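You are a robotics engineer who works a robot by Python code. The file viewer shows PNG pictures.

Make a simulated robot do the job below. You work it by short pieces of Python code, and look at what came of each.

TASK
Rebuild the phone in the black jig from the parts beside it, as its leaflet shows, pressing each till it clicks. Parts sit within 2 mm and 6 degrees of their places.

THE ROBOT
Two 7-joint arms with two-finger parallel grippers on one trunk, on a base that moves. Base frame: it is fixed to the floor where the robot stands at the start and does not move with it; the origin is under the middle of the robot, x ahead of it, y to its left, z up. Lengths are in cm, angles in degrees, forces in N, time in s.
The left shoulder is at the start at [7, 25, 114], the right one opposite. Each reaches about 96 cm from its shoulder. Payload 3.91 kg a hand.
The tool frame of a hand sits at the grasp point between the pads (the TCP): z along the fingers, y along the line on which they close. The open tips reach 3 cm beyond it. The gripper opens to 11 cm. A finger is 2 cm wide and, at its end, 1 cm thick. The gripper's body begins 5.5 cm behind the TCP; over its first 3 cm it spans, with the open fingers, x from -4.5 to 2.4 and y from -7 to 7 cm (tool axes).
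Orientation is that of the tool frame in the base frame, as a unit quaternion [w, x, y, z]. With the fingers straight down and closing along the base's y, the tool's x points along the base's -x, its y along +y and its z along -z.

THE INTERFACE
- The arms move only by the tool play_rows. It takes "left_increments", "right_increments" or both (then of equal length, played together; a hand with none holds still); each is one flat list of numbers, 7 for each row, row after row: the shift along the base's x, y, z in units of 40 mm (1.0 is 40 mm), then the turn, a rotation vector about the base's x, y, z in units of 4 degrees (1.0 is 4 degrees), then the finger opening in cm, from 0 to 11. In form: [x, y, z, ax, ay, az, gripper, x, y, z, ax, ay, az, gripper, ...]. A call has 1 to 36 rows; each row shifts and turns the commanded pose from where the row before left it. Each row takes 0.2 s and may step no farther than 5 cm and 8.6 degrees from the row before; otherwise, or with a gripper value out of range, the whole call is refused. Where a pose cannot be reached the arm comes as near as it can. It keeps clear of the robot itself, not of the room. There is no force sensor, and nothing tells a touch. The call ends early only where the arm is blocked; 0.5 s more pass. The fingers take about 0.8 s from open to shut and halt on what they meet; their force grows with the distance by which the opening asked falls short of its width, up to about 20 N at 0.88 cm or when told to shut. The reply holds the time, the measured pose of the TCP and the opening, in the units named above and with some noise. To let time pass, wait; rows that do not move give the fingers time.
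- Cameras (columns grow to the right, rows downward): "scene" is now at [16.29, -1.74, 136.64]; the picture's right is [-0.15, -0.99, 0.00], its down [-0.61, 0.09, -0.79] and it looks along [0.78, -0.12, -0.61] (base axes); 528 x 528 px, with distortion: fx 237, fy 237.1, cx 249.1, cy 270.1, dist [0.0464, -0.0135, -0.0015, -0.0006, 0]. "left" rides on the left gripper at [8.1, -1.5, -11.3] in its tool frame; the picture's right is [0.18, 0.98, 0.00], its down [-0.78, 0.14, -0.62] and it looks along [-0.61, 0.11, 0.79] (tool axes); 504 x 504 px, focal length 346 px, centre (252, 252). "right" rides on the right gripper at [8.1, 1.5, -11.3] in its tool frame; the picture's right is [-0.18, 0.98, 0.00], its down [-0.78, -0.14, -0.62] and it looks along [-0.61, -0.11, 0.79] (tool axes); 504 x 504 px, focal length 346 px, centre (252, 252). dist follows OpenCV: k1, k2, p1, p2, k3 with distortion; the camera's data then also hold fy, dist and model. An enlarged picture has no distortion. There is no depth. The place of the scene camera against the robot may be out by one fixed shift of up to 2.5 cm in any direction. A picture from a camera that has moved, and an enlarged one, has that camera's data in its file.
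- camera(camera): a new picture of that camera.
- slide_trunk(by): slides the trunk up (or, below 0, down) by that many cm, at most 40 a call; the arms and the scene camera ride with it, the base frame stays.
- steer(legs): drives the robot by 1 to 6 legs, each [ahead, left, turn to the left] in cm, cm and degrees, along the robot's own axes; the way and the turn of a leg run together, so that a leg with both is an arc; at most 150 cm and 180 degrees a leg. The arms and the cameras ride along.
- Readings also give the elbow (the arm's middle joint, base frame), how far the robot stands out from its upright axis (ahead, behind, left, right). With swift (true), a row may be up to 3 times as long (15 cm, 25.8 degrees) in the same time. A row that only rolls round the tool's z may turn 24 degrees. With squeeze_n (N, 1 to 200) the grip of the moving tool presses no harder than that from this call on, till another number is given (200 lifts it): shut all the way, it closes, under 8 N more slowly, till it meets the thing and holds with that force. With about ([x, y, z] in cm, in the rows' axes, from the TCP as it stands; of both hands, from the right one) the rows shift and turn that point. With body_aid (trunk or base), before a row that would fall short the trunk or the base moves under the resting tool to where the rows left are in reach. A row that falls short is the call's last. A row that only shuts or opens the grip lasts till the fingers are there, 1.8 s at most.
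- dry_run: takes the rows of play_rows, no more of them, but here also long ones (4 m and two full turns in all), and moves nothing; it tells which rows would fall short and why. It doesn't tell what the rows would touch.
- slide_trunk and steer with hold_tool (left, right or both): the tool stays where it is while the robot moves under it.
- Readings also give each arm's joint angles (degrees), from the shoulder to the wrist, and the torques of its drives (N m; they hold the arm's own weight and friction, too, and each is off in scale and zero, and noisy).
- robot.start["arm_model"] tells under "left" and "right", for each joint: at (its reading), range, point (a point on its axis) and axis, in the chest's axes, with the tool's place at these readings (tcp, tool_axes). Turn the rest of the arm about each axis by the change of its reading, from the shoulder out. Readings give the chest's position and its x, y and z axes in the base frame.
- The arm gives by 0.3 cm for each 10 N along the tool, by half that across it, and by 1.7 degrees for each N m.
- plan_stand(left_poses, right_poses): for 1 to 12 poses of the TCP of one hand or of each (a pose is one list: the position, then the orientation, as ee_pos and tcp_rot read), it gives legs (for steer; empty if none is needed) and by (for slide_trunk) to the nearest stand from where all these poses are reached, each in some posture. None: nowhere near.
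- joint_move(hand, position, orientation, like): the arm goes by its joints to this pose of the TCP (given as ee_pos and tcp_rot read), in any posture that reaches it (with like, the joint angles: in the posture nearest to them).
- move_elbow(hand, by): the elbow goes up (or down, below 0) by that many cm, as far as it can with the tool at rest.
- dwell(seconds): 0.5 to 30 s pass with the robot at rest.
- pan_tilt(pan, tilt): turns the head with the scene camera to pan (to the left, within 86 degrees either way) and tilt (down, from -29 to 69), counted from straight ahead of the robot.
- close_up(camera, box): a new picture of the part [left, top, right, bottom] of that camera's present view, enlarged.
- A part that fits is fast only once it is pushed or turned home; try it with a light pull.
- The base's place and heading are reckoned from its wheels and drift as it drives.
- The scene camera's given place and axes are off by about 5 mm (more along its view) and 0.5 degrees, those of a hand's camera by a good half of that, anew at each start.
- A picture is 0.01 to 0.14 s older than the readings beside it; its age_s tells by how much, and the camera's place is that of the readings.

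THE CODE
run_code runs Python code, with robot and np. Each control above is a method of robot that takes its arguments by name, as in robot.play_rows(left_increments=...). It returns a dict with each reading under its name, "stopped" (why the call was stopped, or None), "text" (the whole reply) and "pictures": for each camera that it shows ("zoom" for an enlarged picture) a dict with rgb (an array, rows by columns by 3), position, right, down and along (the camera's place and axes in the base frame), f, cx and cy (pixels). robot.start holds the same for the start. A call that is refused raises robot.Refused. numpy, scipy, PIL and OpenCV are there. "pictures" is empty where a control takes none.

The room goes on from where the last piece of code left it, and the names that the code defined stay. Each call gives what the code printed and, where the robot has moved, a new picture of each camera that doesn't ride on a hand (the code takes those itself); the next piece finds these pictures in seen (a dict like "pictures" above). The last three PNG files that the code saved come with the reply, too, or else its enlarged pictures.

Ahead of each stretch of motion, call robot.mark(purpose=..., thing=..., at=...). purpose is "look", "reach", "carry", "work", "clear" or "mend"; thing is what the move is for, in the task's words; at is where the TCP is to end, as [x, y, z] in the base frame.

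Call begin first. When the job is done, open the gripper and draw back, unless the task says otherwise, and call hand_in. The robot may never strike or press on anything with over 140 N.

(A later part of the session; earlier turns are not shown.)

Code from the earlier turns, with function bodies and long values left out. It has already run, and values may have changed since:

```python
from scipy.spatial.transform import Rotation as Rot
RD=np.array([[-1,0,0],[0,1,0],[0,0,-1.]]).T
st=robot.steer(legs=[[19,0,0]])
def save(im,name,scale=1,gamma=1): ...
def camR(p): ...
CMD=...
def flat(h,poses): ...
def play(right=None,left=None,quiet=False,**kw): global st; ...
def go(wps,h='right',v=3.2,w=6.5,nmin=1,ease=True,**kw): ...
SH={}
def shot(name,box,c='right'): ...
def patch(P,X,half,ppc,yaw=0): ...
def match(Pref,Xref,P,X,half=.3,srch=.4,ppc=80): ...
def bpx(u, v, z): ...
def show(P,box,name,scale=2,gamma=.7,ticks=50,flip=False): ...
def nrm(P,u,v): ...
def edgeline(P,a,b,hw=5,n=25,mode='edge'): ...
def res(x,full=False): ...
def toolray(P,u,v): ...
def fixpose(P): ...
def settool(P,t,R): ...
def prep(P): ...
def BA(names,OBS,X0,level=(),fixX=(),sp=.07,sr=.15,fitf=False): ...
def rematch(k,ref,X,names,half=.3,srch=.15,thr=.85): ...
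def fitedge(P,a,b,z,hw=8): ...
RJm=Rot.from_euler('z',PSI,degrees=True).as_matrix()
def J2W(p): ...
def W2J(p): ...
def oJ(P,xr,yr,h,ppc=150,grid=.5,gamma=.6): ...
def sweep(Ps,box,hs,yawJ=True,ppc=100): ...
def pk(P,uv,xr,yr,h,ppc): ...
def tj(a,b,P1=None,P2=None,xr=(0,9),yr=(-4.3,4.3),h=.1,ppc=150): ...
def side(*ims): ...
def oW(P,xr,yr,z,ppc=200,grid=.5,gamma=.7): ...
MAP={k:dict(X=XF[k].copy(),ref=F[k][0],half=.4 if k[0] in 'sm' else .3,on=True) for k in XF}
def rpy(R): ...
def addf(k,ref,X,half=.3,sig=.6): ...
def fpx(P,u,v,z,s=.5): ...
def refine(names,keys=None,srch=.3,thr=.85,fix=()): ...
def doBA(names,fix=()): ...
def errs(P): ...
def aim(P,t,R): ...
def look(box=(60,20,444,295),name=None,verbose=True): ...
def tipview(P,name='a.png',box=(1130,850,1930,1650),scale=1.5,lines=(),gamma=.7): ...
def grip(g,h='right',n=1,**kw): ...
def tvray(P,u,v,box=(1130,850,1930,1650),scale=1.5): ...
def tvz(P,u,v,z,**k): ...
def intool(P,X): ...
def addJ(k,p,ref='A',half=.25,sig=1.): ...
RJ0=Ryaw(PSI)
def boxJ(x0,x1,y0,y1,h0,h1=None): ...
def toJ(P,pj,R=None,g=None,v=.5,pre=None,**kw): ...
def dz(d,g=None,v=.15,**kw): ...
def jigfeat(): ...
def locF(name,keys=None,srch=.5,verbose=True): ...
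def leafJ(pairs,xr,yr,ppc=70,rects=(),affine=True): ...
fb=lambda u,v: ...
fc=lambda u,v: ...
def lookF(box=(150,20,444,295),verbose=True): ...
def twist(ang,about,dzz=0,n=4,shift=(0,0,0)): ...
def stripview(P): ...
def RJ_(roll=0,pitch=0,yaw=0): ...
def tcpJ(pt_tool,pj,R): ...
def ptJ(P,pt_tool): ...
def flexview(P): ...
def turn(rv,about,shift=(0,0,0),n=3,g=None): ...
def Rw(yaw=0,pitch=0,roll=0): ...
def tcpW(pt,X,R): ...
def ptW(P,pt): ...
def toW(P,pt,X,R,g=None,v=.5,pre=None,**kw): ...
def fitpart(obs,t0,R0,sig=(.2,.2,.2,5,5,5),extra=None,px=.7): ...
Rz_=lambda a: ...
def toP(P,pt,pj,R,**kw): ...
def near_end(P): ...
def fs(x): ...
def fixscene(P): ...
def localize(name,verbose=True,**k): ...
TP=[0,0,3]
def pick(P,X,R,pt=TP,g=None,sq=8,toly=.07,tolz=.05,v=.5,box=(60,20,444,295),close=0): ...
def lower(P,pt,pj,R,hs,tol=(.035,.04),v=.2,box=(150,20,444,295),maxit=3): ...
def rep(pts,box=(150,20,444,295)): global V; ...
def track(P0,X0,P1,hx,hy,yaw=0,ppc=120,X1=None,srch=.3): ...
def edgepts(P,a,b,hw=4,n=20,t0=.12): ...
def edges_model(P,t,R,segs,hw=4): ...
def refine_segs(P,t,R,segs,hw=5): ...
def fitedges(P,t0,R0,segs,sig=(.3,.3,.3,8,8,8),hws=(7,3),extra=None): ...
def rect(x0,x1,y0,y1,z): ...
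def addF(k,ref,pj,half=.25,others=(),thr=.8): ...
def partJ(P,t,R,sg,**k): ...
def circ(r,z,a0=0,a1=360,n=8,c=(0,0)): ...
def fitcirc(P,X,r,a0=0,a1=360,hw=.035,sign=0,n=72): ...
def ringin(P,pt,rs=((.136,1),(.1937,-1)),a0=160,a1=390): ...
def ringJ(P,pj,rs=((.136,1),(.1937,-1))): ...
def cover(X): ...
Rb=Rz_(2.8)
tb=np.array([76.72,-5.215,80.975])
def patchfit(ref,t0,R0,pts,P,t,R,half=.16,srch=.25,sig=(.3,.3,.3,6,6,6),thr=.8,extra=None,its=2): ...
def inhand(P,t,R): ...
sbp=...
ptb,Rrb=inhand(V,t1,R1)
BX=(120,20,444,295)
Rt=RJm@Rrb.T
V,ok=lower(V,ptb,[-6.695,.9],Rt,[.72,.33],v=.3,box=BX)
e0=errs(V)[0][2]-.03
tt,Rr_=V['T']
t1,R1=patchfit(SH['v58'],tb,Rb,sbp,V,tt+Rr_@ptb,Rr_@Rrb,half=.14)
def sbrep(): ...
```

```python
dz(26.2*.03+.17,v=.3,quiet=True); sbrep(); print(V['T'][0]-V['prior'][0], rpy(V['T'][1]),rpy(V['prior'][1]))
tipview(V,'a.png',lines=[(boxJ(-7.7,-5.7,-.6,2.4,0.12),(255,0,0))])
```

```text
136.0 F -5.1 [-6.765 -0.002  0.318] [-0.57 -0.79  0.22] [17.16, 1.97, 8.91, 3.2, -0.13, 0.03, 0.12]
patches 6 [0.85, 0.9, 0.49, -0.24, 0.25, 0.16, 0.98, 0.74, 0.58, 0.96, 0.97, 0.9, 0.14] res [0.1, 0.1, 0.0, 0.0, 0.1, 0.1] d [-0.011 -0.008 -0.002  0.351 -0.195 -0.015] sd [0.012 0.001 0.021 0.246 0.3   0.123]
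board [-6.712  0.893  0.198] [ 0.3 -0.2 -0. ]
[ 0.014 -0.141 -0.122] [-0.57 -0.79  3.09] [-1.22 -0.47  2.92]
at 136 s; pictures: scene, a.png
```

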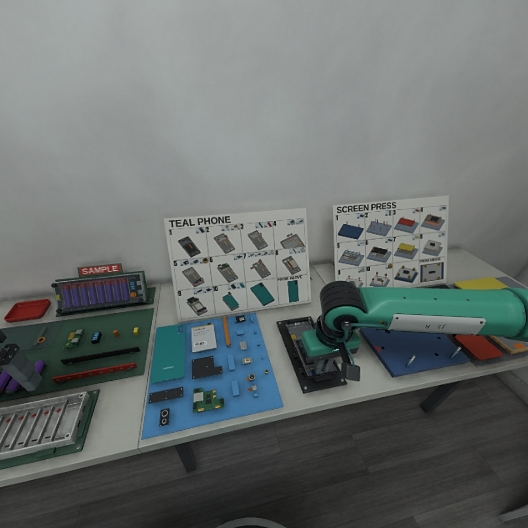

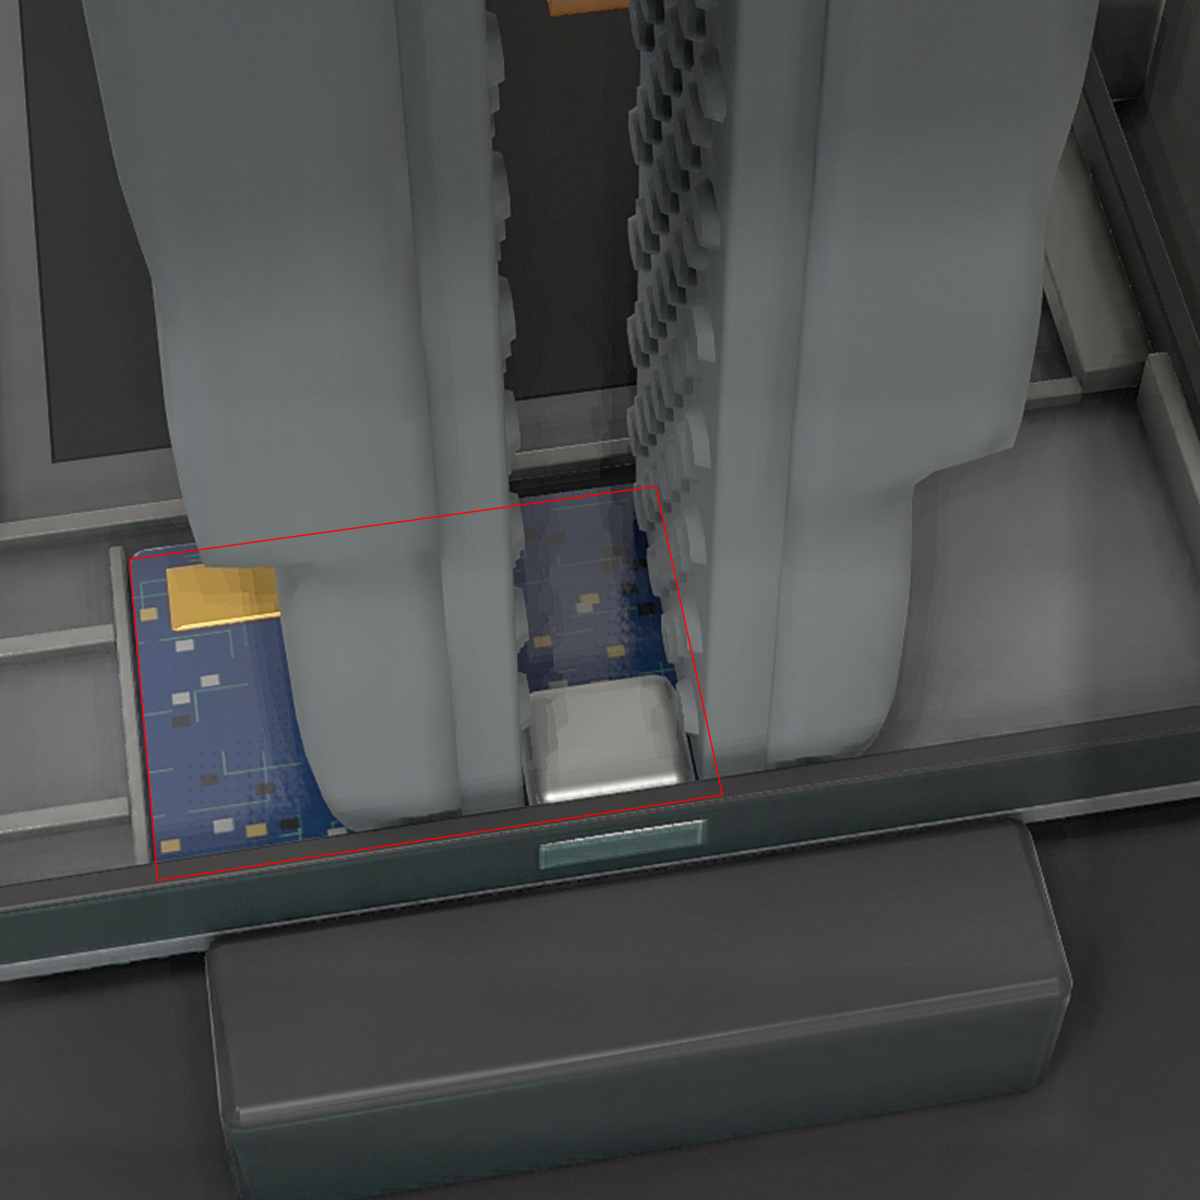

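```python
robot.mark(purpose='clear',thing='sub-board',at=(CMD['right'][0]+[0,0,2]).round(2).tolist())
dz(-.13,quiet=True); grip(1.4,squeeze_n=15,quiet=True)
ts=np.array([81.285,-5.84,81.31]); Rs=Rz_(5.6); Rg=Rw(5.6)
robot.mark(purpose='reach',thing='speaker',at=tcpW(TP,ts,Rg).round(2).tolist())
p0=CMD['right'][0].copy()
pe=tcpW(TP,ts+[0,0,1.2],Rg)-np.array([-.06,.15,-.1])
go([(p0+[.08,0,1.2],None,None),(p0+[2,2,2.8],None,1.8),(pe+[-2,-1.6,1.5],Rg,3.6),(pe,Rg,3.6)])
V=look((60,20,444,295)); print(ptW(V,TP))
save(side(oW(V,(79.5,83),(-7.8,-3.8),81.31,220,.5),tipview(V,None,scale=.85)),'a.png')
```

```text
right t 140.0 cmd [81.345 -5.99  85.61 ] err [-0.195  0.13   0.01 ] rot [-0.34 -0.13 -0.1 ] w 3.61
v103 n 4 res med 0.5 {} d prior [ 0.04  0.02 -0.09 -0.06  0.01  0.09] 
  T [81.26  -5.854 85.619] rpy [-0.38  0.02  5.63] | T-cmd [-0.085  0.136  0.009] [-0.38 -0.02  0.03]
[81.261 -5.874 82.619]
at 140 s; pictures: scene, a.png
```

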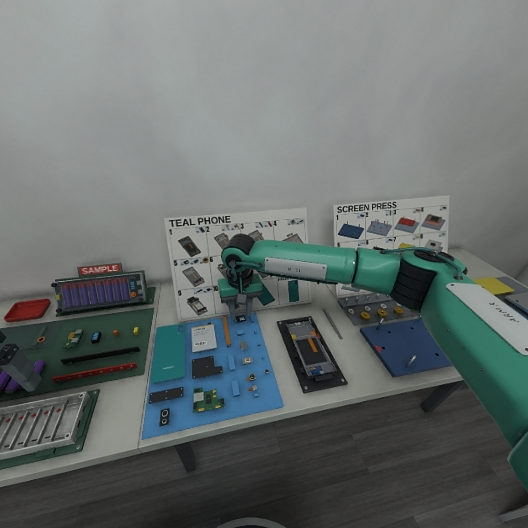

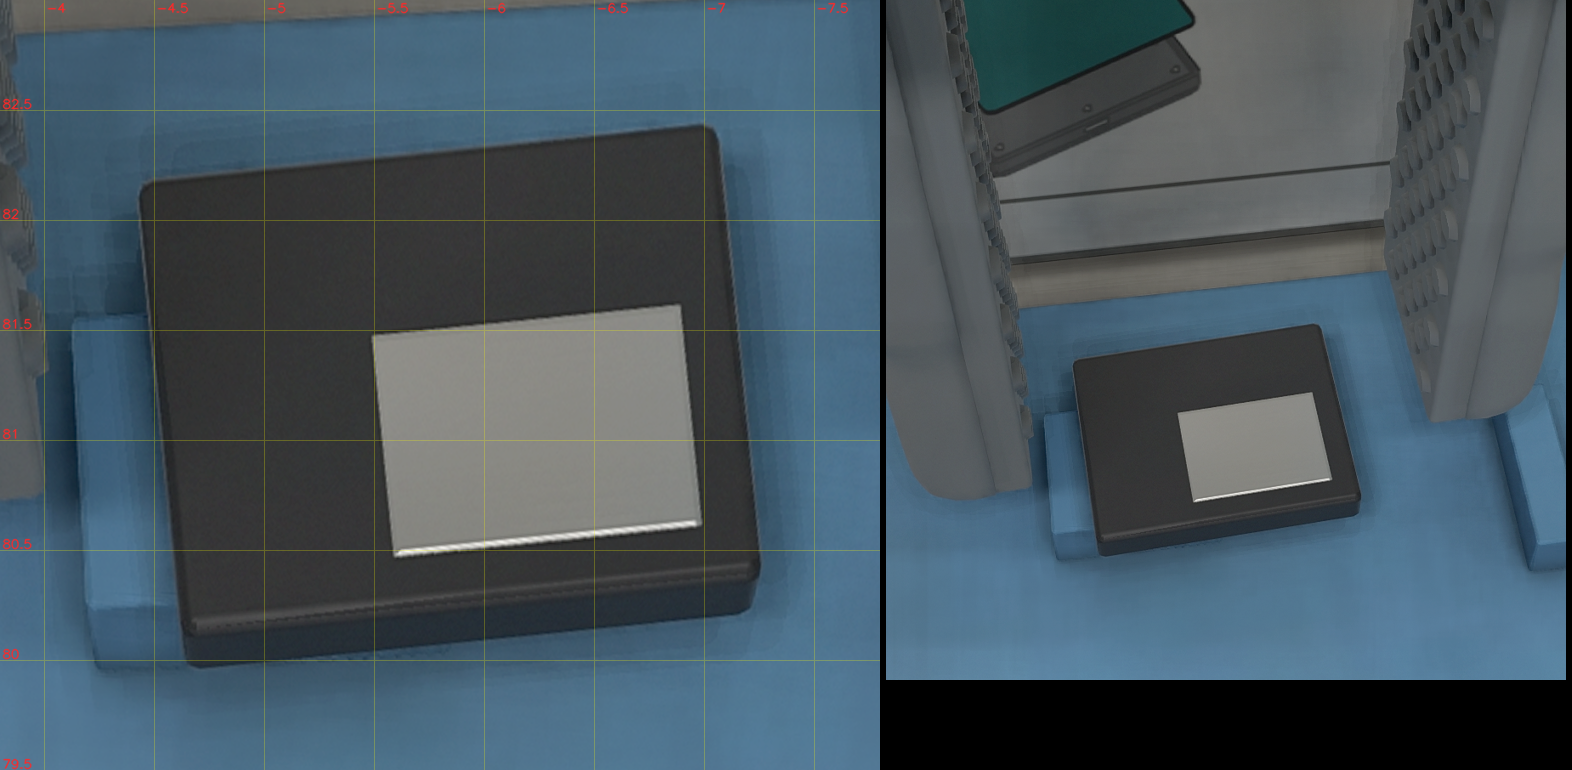

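```python
ts=np.array([81.27,-5.84,81.32]); Vs=V
s0=rect(-.75,.26,-1.075,.325,0)+[((1.03,-1.1,-.03),(1.03,1.1,-.03))]
sgs=refine_segs(V,ts,Rs,s0,hw=6); print(np.array(sgs).round(3).tolist())
print(np.array(refine_segs(V,ts,Rs,[((-.8,1.3,-.05),(.8,1.3,-.05)),((-.8,-1.3,-.05),(.8,-1.3,-.05)),((-1.05,-1,-.42),(-1.05,1,-.42))],hw=6)).round(3).tolist())
toW(V,TP,ts+[0,0,-.035],Rg,v=.4); V0=look((60,20,444,295)); print(ptW(V0,TP)-ts)
t1,R1=fitedges(V0,ts,Rs,sgs); inhand(V0,t1,R1)
tipview(V0,'a.png',scale=1)
```

```text
[[[-0.75, -1.08, 0.0], [0.26, -1.079, 0.0]], [[0.236, -1.075, 0.0], [0.231, 0.325, 0.0]], [[0.26, 0.329, 0.0], [-0.75, 0.328, 0.0]], [[-0.774, 0.325, 0.0], [-0.773, -1.075, 0.0]], [[1.056, -1.1, -0.03], [1.044, 1.1, -0.03]]]
[[[-0.8, 1.319, -0.05], [0.8, 1.318, -0.05]], [[-0.8, -1.336, -0.05], [0.8, -1.331, -0.05]], [[-1.003, -1.0, -0.42], [-1.006, 1.0, -0.42]]]
right t 141.4 cmd [81.355 -5.976 84.276] err [-0.115  0.206 -0.026] rot [-0.26 -0.13  0.05] w 3.61
v104 n 4 res med 0.4 {} d prior [-0.    0.01 -0.04 -0.04  0.01  0.04] 
  T [81.264 -5.812 84.204] rpy [ 0.09 -0.07  5.67] | T-cmd [-0.091  0.164 -0.072] [-0.29 -0.08  0.1 ]
[-0.003  0.034 -0.116]
edges d [ 0.01   0.001 -0.014 -0.029 -0.023  0.039] sd [0.006 0.001 0.01  0.168 0.09  0.092] res 0.06
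in hand [-0.01  -0.034  2.898] [-0.12  0.05 -0.03]
at 141 s; pictures: scene, a.png
```

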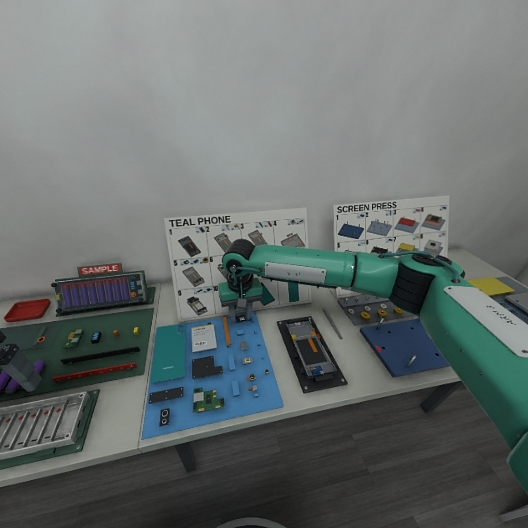

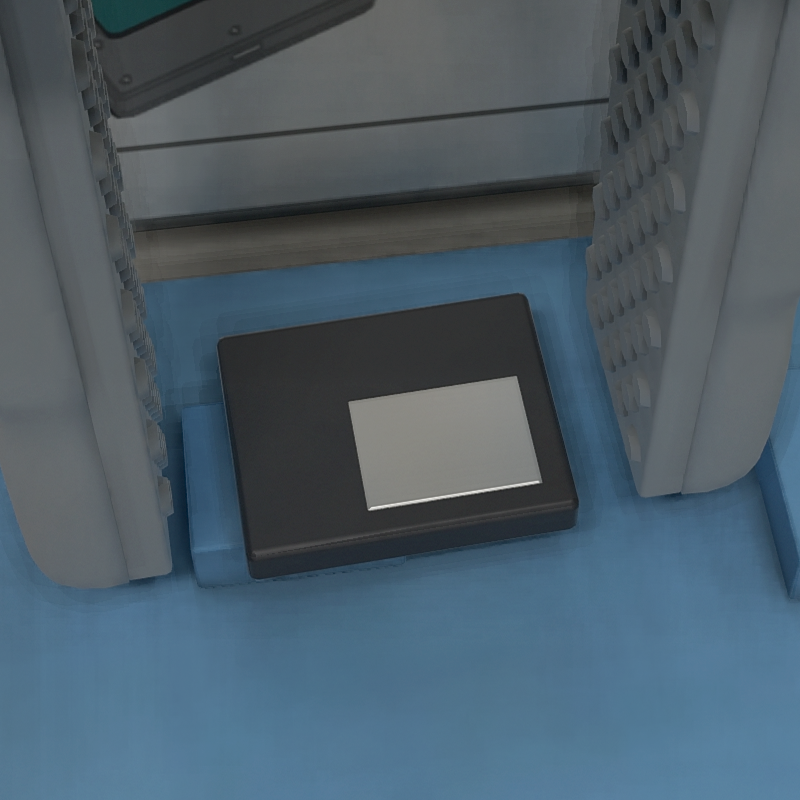

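```python
go([(CMD['right'][0]+[0,-.03,.07],None,None)],quiet=True)
MAP['spk1']['on']=MAP['spk2']['on']=False
grip(0,squeeze_n=15); V1=shot('tmp',[150,20,444,295]); prep(V1)
tt,Rr_=V1['T']; t1,R1=fitedges(V1,tt+Rr_@np.array([0,0,2.9]),Rr_@RD.T,sgs,hws=(18,8,3)); pts,Rrs=inhand(V1,t1,R1)
tipview(V1,'a.png',scale=1.3,lines=[([t1+R1@a,t1+R1@b],(255,0,0)) for a,b in sgs])
```

```text
right t 142.6 cmd [81.355 -6.006 84.346] err [ 0.005  0.136 -0.086] rot [-0.16  0.11 -0.07] w 2.59
edges d [-0.026  0.002 -0.052 -0.099 -0.158 -0.259] sd [0.006 0.001 0.01  0.171 0.091 0.092] res 0.06
in hand [0.025 0.005 2.952] [-0.11 -0.15 -0.26]
at 143 s; pictures: scene, a.png
```

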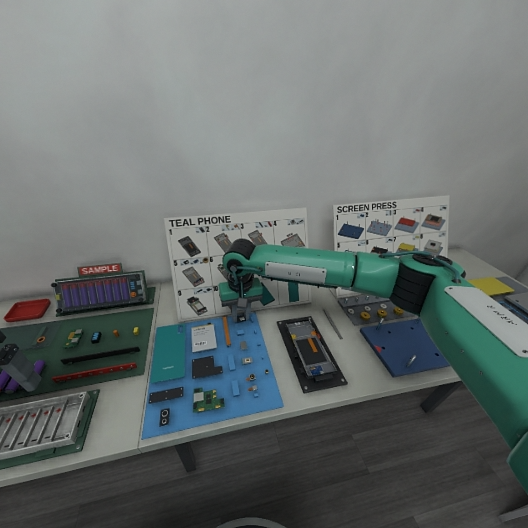

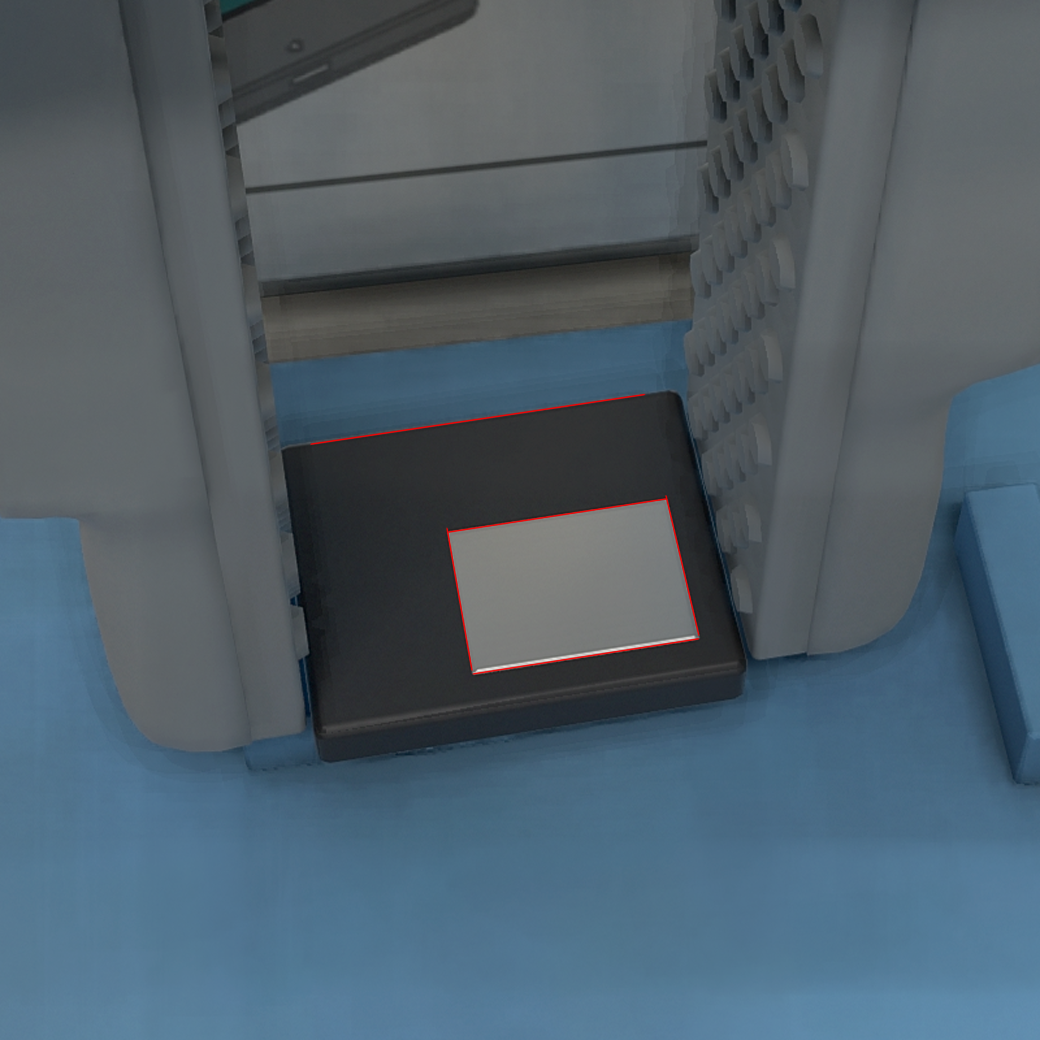

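```python
Rt=RJm@Rot.from_euler('x',-1,degrees=True).as_matrix()@Rrs.T
robot.mark(purpose='carry',thing='speaker',at=J2W(tcpJ(pts,[-6.7,-2.12,.74],Rt)).round(2).tolist())
p0=CMD['right'][0].copy()
pe=J2W(tcpJ(pts,[-6.68,-2.07,1.4],Rt))-np.array([-.12,.1,.02])
go([(p0+[0,0,1.5],None,None),(p0+[-2.5,-2.5,3],None,None),(pe+[1.4,1.4,1.4],Rt,None),(pe,Rt,None)],quiet=True)
V=lookF(BX); tt,Rr_=V['T']
t1,R1=fitedges(V,tt+Rr_@pts,Rr_@Rrs,sgs[:4],sig=(.05,.05,.05,1,1,1)); inhand(V,t1,R1); print(W2J(t1),ptJ(V,pts))
tipview(V,'a.png',lines=[(boxJ(-7.75,-5.65,-3.45,-.8,0.11),(255,0,0))])
```

```text
v105 frame: n 11 res 0.5 J [-6.617 -2.095  4.411] rpy [-0.77  0.24  0.15] d prior [ 0.04  0.   -0.01  0.24  0.23  0.07]
edges d [ 0.001  0.    -0.003  0.101 -0.228  0.068] sd [0.006 0.001 0.01  0.218 0.12  0.091] res 0.06
in hand [0.024 0.005 2.954] [-0.02 -0.38 -0.19]
[-6.653 -2.13   1.457] [-6.655 -2.131  1.46 ]
at 145 s; pictures: scene, a.png
```

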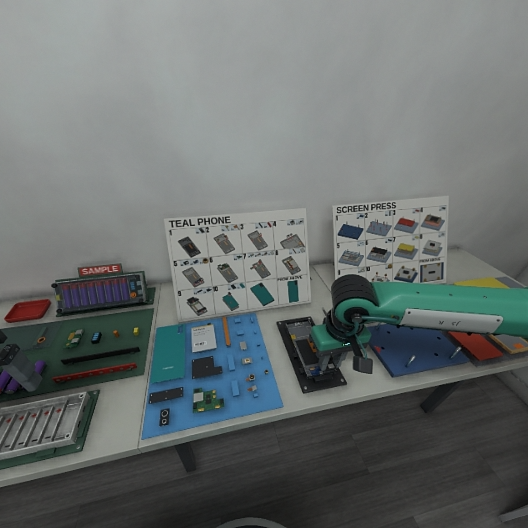

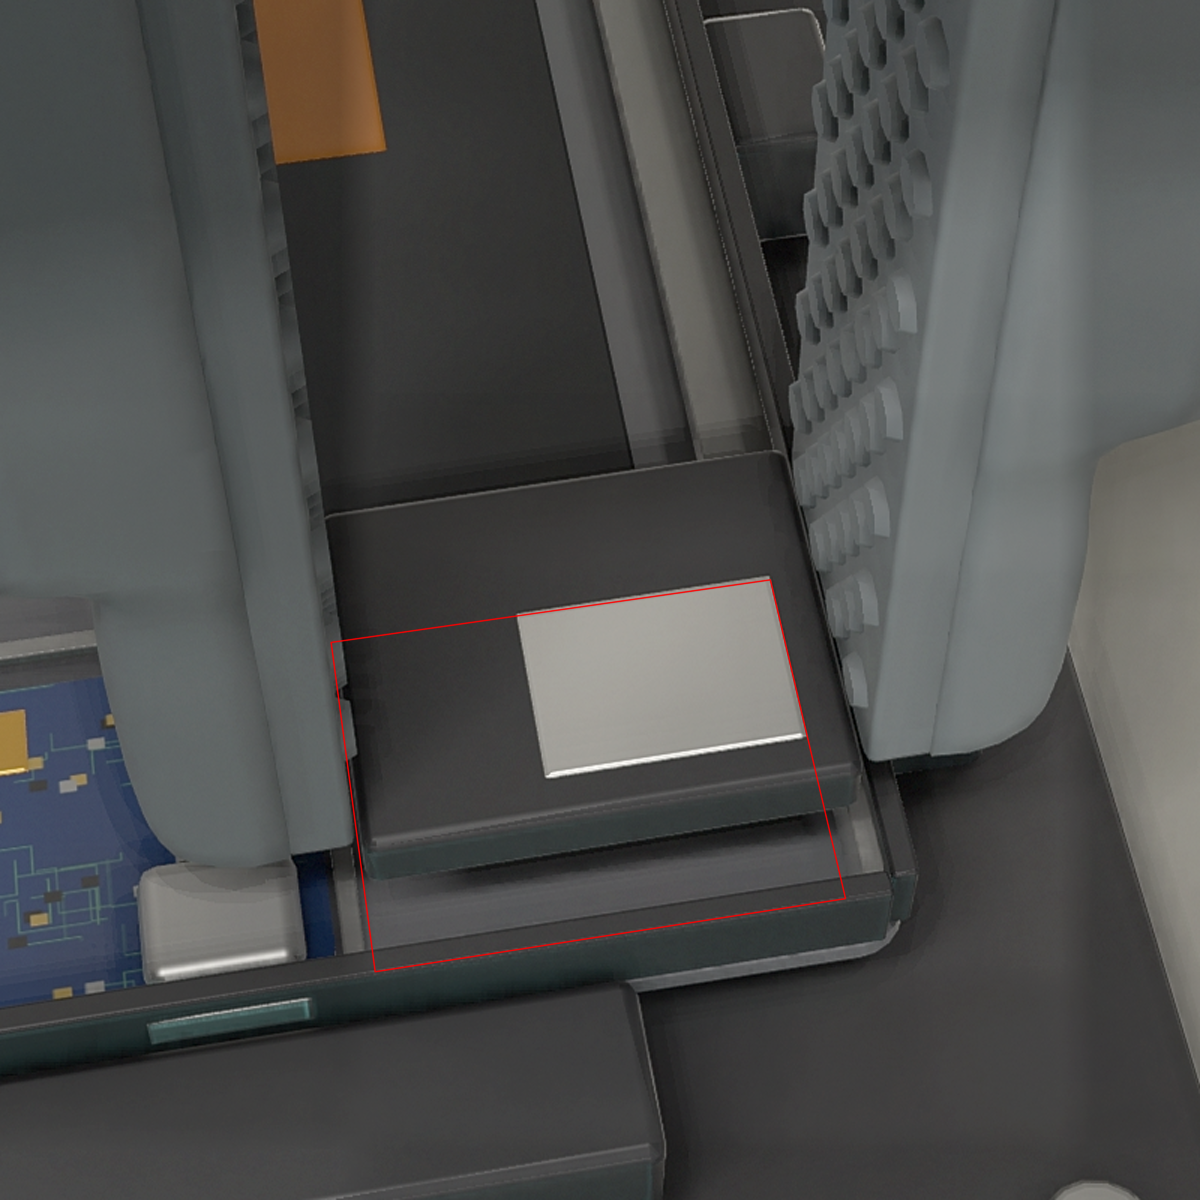

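```python
V,ok=lower(V,pts,[-6.695,-2.105],Rt,[1.03,.76],v=.25,box=BX)
tipview(V,'a.png',lines=[(boxJ(-7.75,-5.65,-3.45,-.8,0.11),(255,0,0))])
```

```text
t 146.4 h 1.03 -> [-6.684 -2.187  0.941] [-0.89  0.23  0.14] ez -0.01
t 147.0 h 1.01 -> [-6.682 -2.039  0.977] [-0.87  0.26  0.17] ez -0.04
t 147.6 h 0.99 -> [-6.74  -2.132  1.034] [-0.86  0.26  0.61] ez 0.00
at 148 s; pictures: scene, a.png
```

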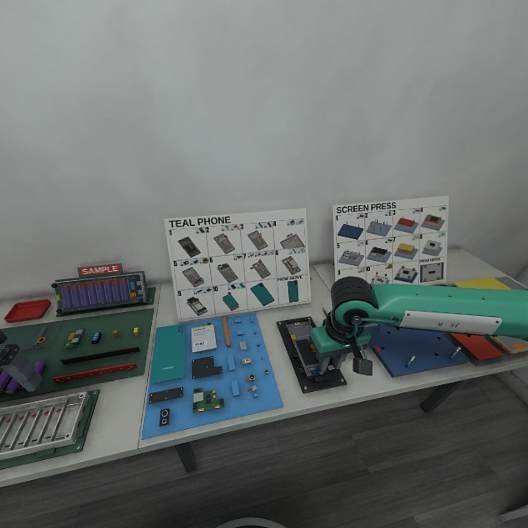

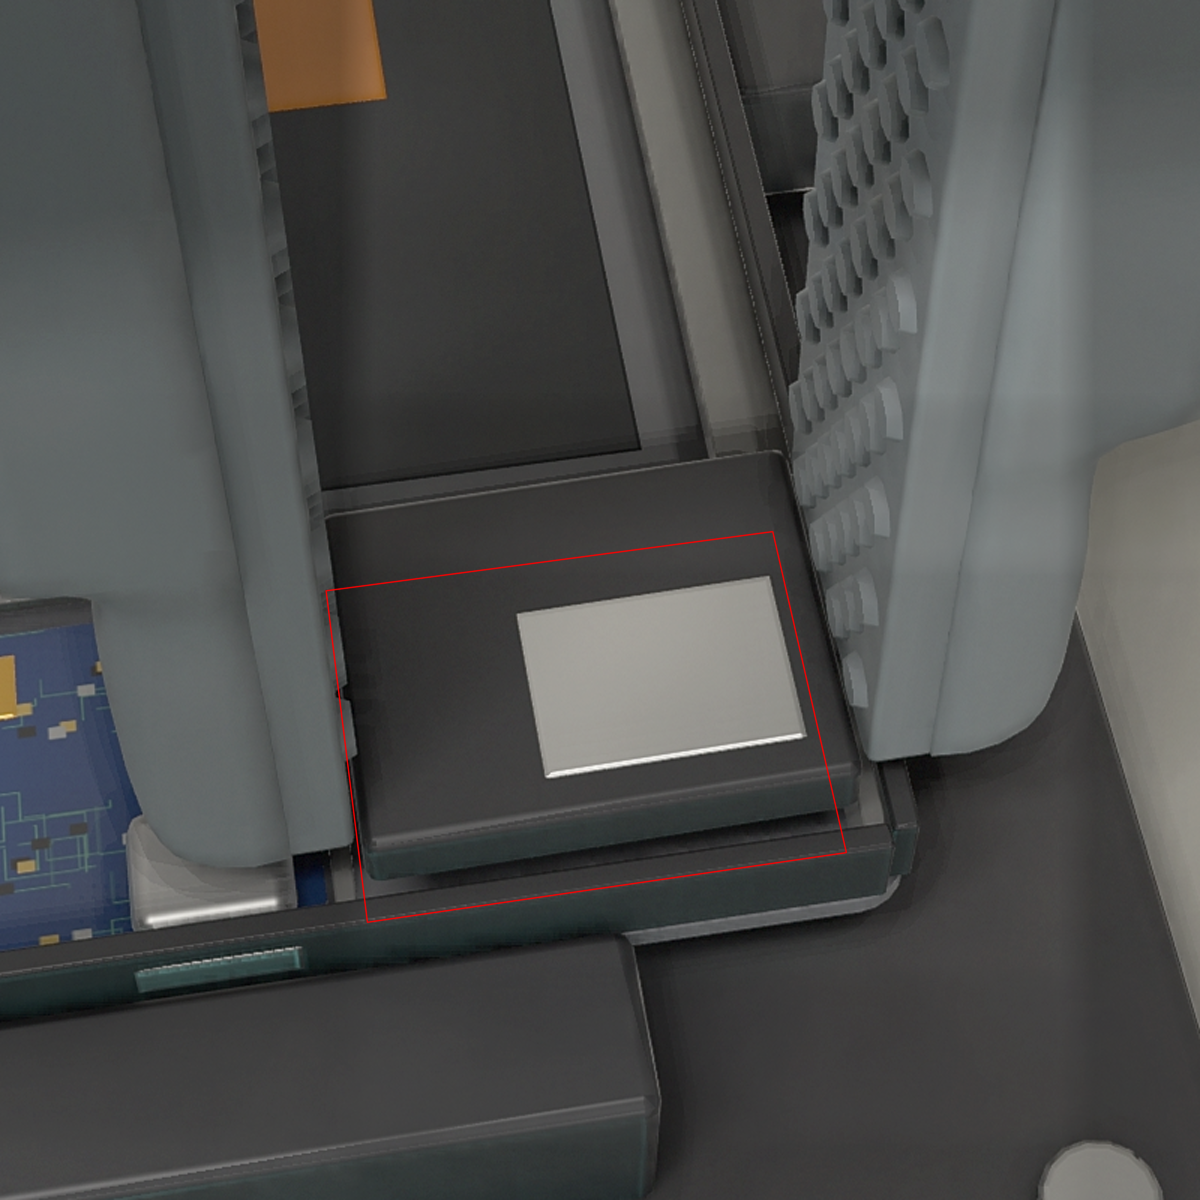

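```python
def favg(n=4,dec=.6):
    L=[SH[k] for k in list(SH)[-n:] if 'cmd' in SH[k] and 'T' in SH[k]]; L=[P for P in L if np.linalg.norm(P['cmd'][0]-L[-1]['cmd'][0])<2.5]
    w=dec**np.arange(len(L))[::-1]; w/=w.sum(); E=[errs(P) for P in L]
    return sum(a*e[0] for a,e in zip(w,E)), Rot.from_matrix([e[1] for e in E]).mean(w).as_matrix()
def toA(pt,pj,R,g=None,v=.25,n=4,pre=None,quiet=True,**kw):
    e,Re=favg(n); return go((pre or [])+[(J2W(tcpJ(pt,pj,R))-e,Re.T@R,g)],v=v,quiet=quiet,**kw)
def see(pt,box=None):
    global V
    V=lookF(box or BX,verbose=False); q=ptJ(V,pt); print('t',st['time'],q,rpy(RJm.T@V['T'][1]),'e',errs(V)[0]); return q
toA(pts,[-6.695,-2.11,.76],Rt); q=see(pts)
tipview(V,'a.png',lines=[(boxJ(-7.75,-5.65,-3.45,-.8,0.11),(255,0,0))])
```

```text
t 148.4 [-6.693 -2.075  0.742] [-1.   -0.09  0.1 ] e [-0.088  0.038 -0.022]
at 148 s; pictures: scene, a.png
```

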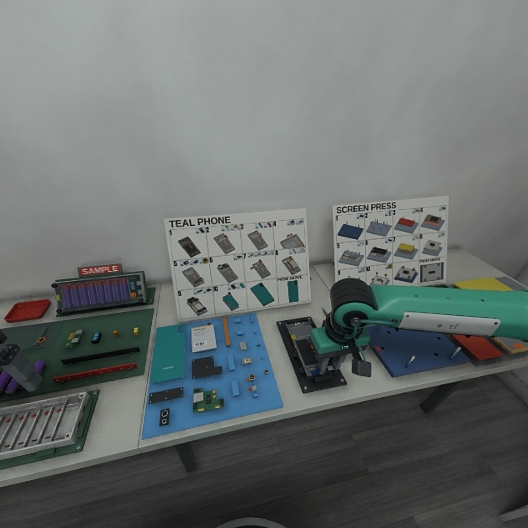

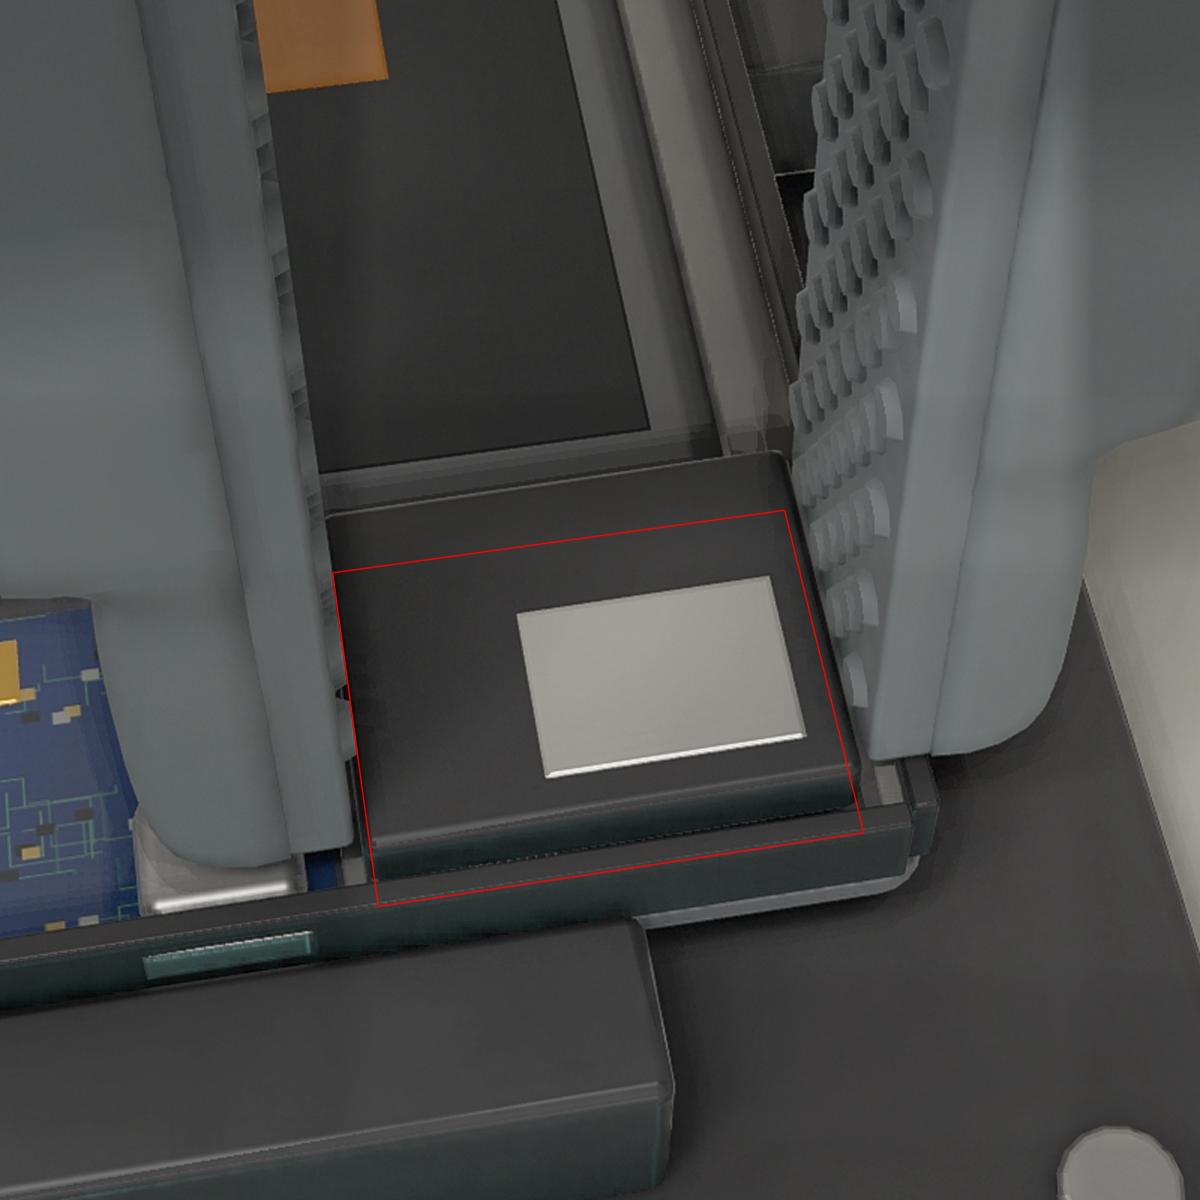

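```python
go([(CMD['right'][0]+RJm@np.array([0,-.04,0]),None,None)],quiet=True); q=see(pts)
if abs(q[1]+2.118)<.03 and abs(q[0]+6.7)<.06:
    grip(3.2,squeeze_n=15,quiet=True); see(TP); partJ(V,J2W([-6.7,-2.12,.58]),RJm,sgs[:4],hws=(14,6,3))
tipview(V,'a.png',lines=[(boxJ(-7.75,-5.65,-3.45,-.8,0.11),(255,0,0))])
```

```text
t 148.8 [-6.724 -2.129  0.752] [-1.05 -0.13  0.07] e [-0.12   0.025 -0.013]
t 149.5 [-6.628 -2.17   0.683] [-0.98 -0.07  0.08] e [-0.045 -0.012 -0.033]
edges d [ 0.003 -0.016 -0.048  0.158 -0.064 -0.092] sd [0.006 0.001 0.012 0.227 0.125 0.093] res 0.06
part J [-6.697 -2.136  0.532] [ 0.2 -0.1 -0.1]
at 150 s; pictures: scene, a.png
```

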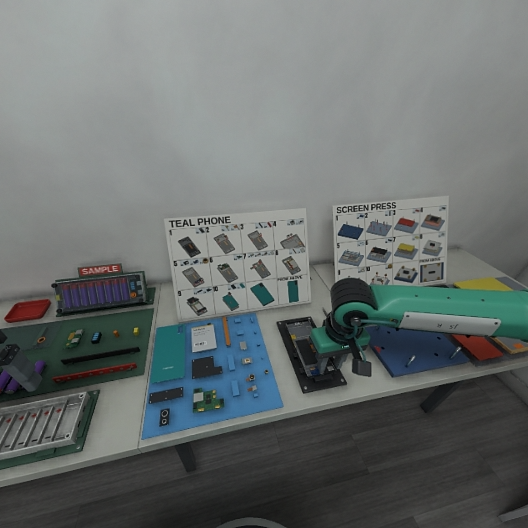

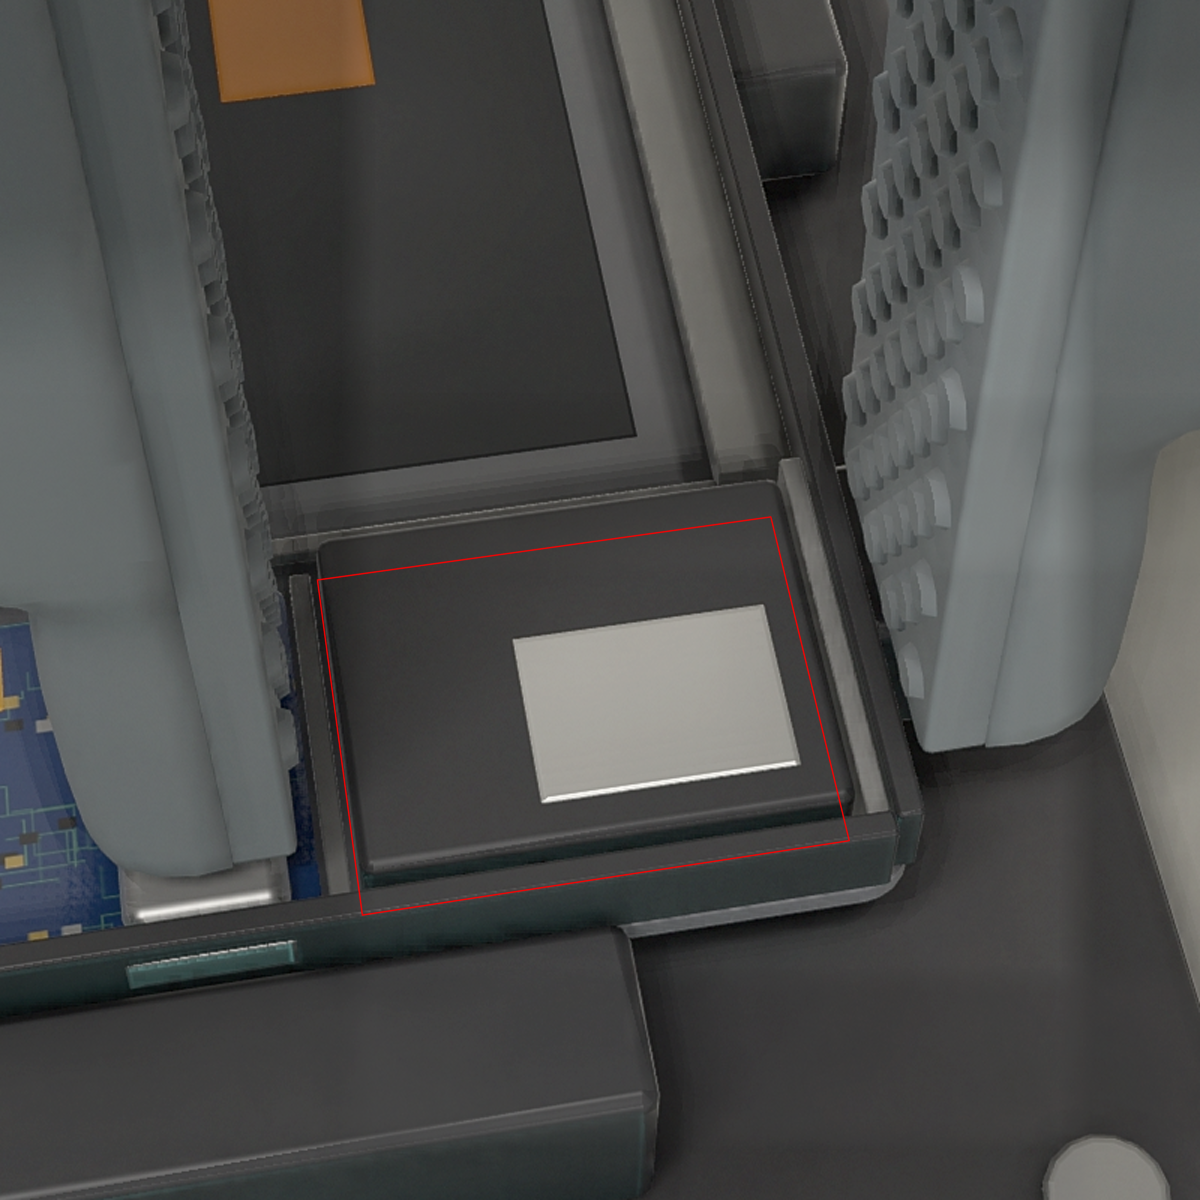

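```python
def press(xy,top,F=20,R=None,pt=TP,lift=.3,g=0,box=None):
    """from beside or over a proud part: rise, shut, press with about F newtons"""
    global e0
    R=RJ0 if R is None else R; e,Re=favg(); e0=e[2]
    up=J2W(tcpJ(pt,[xy[0],xy[1],top+.115+lift],R))-e; p0=CMD['right'][0]
    go([([p0[0],p0[1],max(p0[2],up[2]-.05)],None,None),(up,Re.T@R,None)],v=.6,quiet=True)
    if abs(CMD['right'][2]-g)>.01: grip(g,squeeze_n=20,quiet=True)
    dz(-lift-F*.03,v=.28,quiet=True); return rep([pt],box or BX)
robot.mark(purpose='work',thing='speaker',at=J2W([-6.66,-2.1,3.53]).round(2).tolist())
press([-6.64,-2.1],.532,22)
tipview(V,'a.png',lines=[(boxJ(-7.75,-5.65,-3.45,-.8,0.11),(255,0,0))])
```

```text
151.9 F 18.9 [-6.619 -2.059  0.553] [-0.09 -0.04  0.05] [10.86, 3.27, 4.35, 1.41, -0.3, -0.16, 0.03]
at 152 s; pictures: scene, a.png
```

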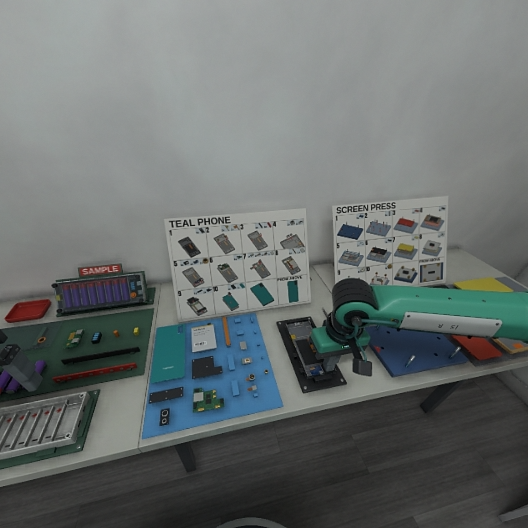

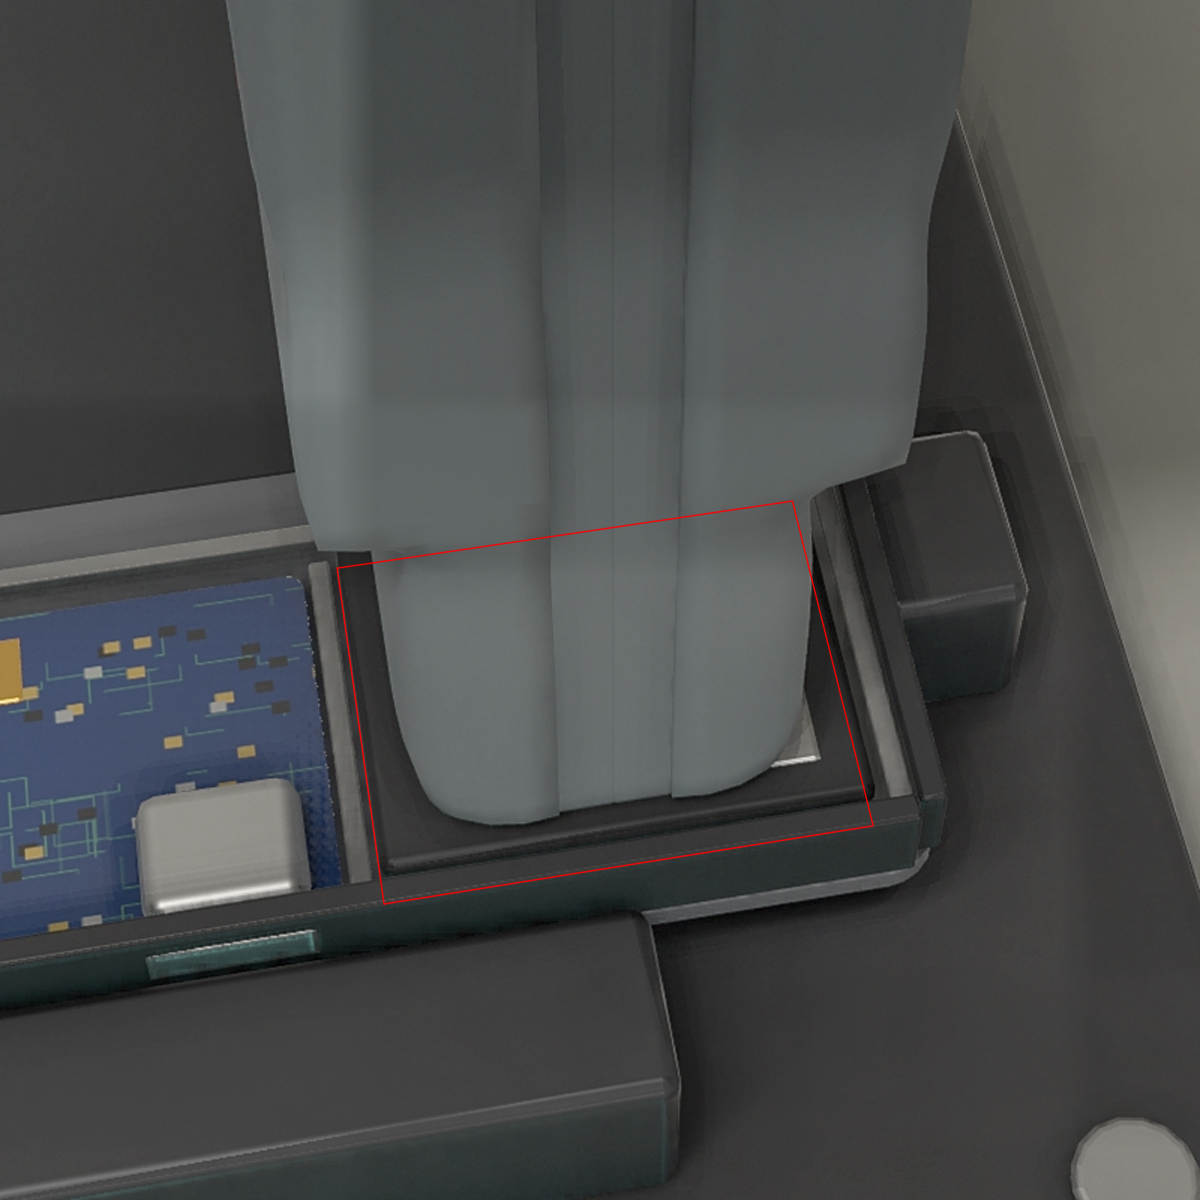

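```python
NE=[.6,0,3]
tm=np.array([64.087,-10.04,81.225]); Rg=Rw(2.8)
robot.mark(purpose='reach',thing='vibration motor',at=tcpW(NE,tm,Rg).round(2).tolist())
p0=CMD['right'][0].copy()
pe=tcpW(NE,tm+[0,0,1.1],Rg)-np.array([-.12,.12,-.03])
go([(p0+[0,0,1.8],None,None),(p0+[.3,2.5,2.6],None,.6),(pe+[0,-2,1.7],Rg,1.8),(pe,Rg,1.8)])
V=look((60,20,444,295)); print(ptW(V,NE))
save(side(oW(V,(63,65.2),(-11.1,-8.9),81.225,300,.25),tipview(V,None,scale=.85)),'a.png')
save(V['rgb'][::-1,::-1],'b.png',.6,.7)
```

```text
right t 154.0 cmd [ 64.806 -10.131  85.355] err [-0.256 -0.029  0.035] rot [-0.11 -0.12 -0.28] w 1.79
v113 n 5 res med 0.2 {} d prior [ 0.05  0.03 -0.02 -0.01  0.03  0.08] 
  T [ 64.658 -10.159  85.352] rpy [-0.11 -0.1   2.55] | T-cmd [-0.148 -0.028 -0.003] [-0.11 -0.11 -0.25]
[ 64.065 -10.191  82.351]
at 154 s; pictures: scene, a.png, b.png
```

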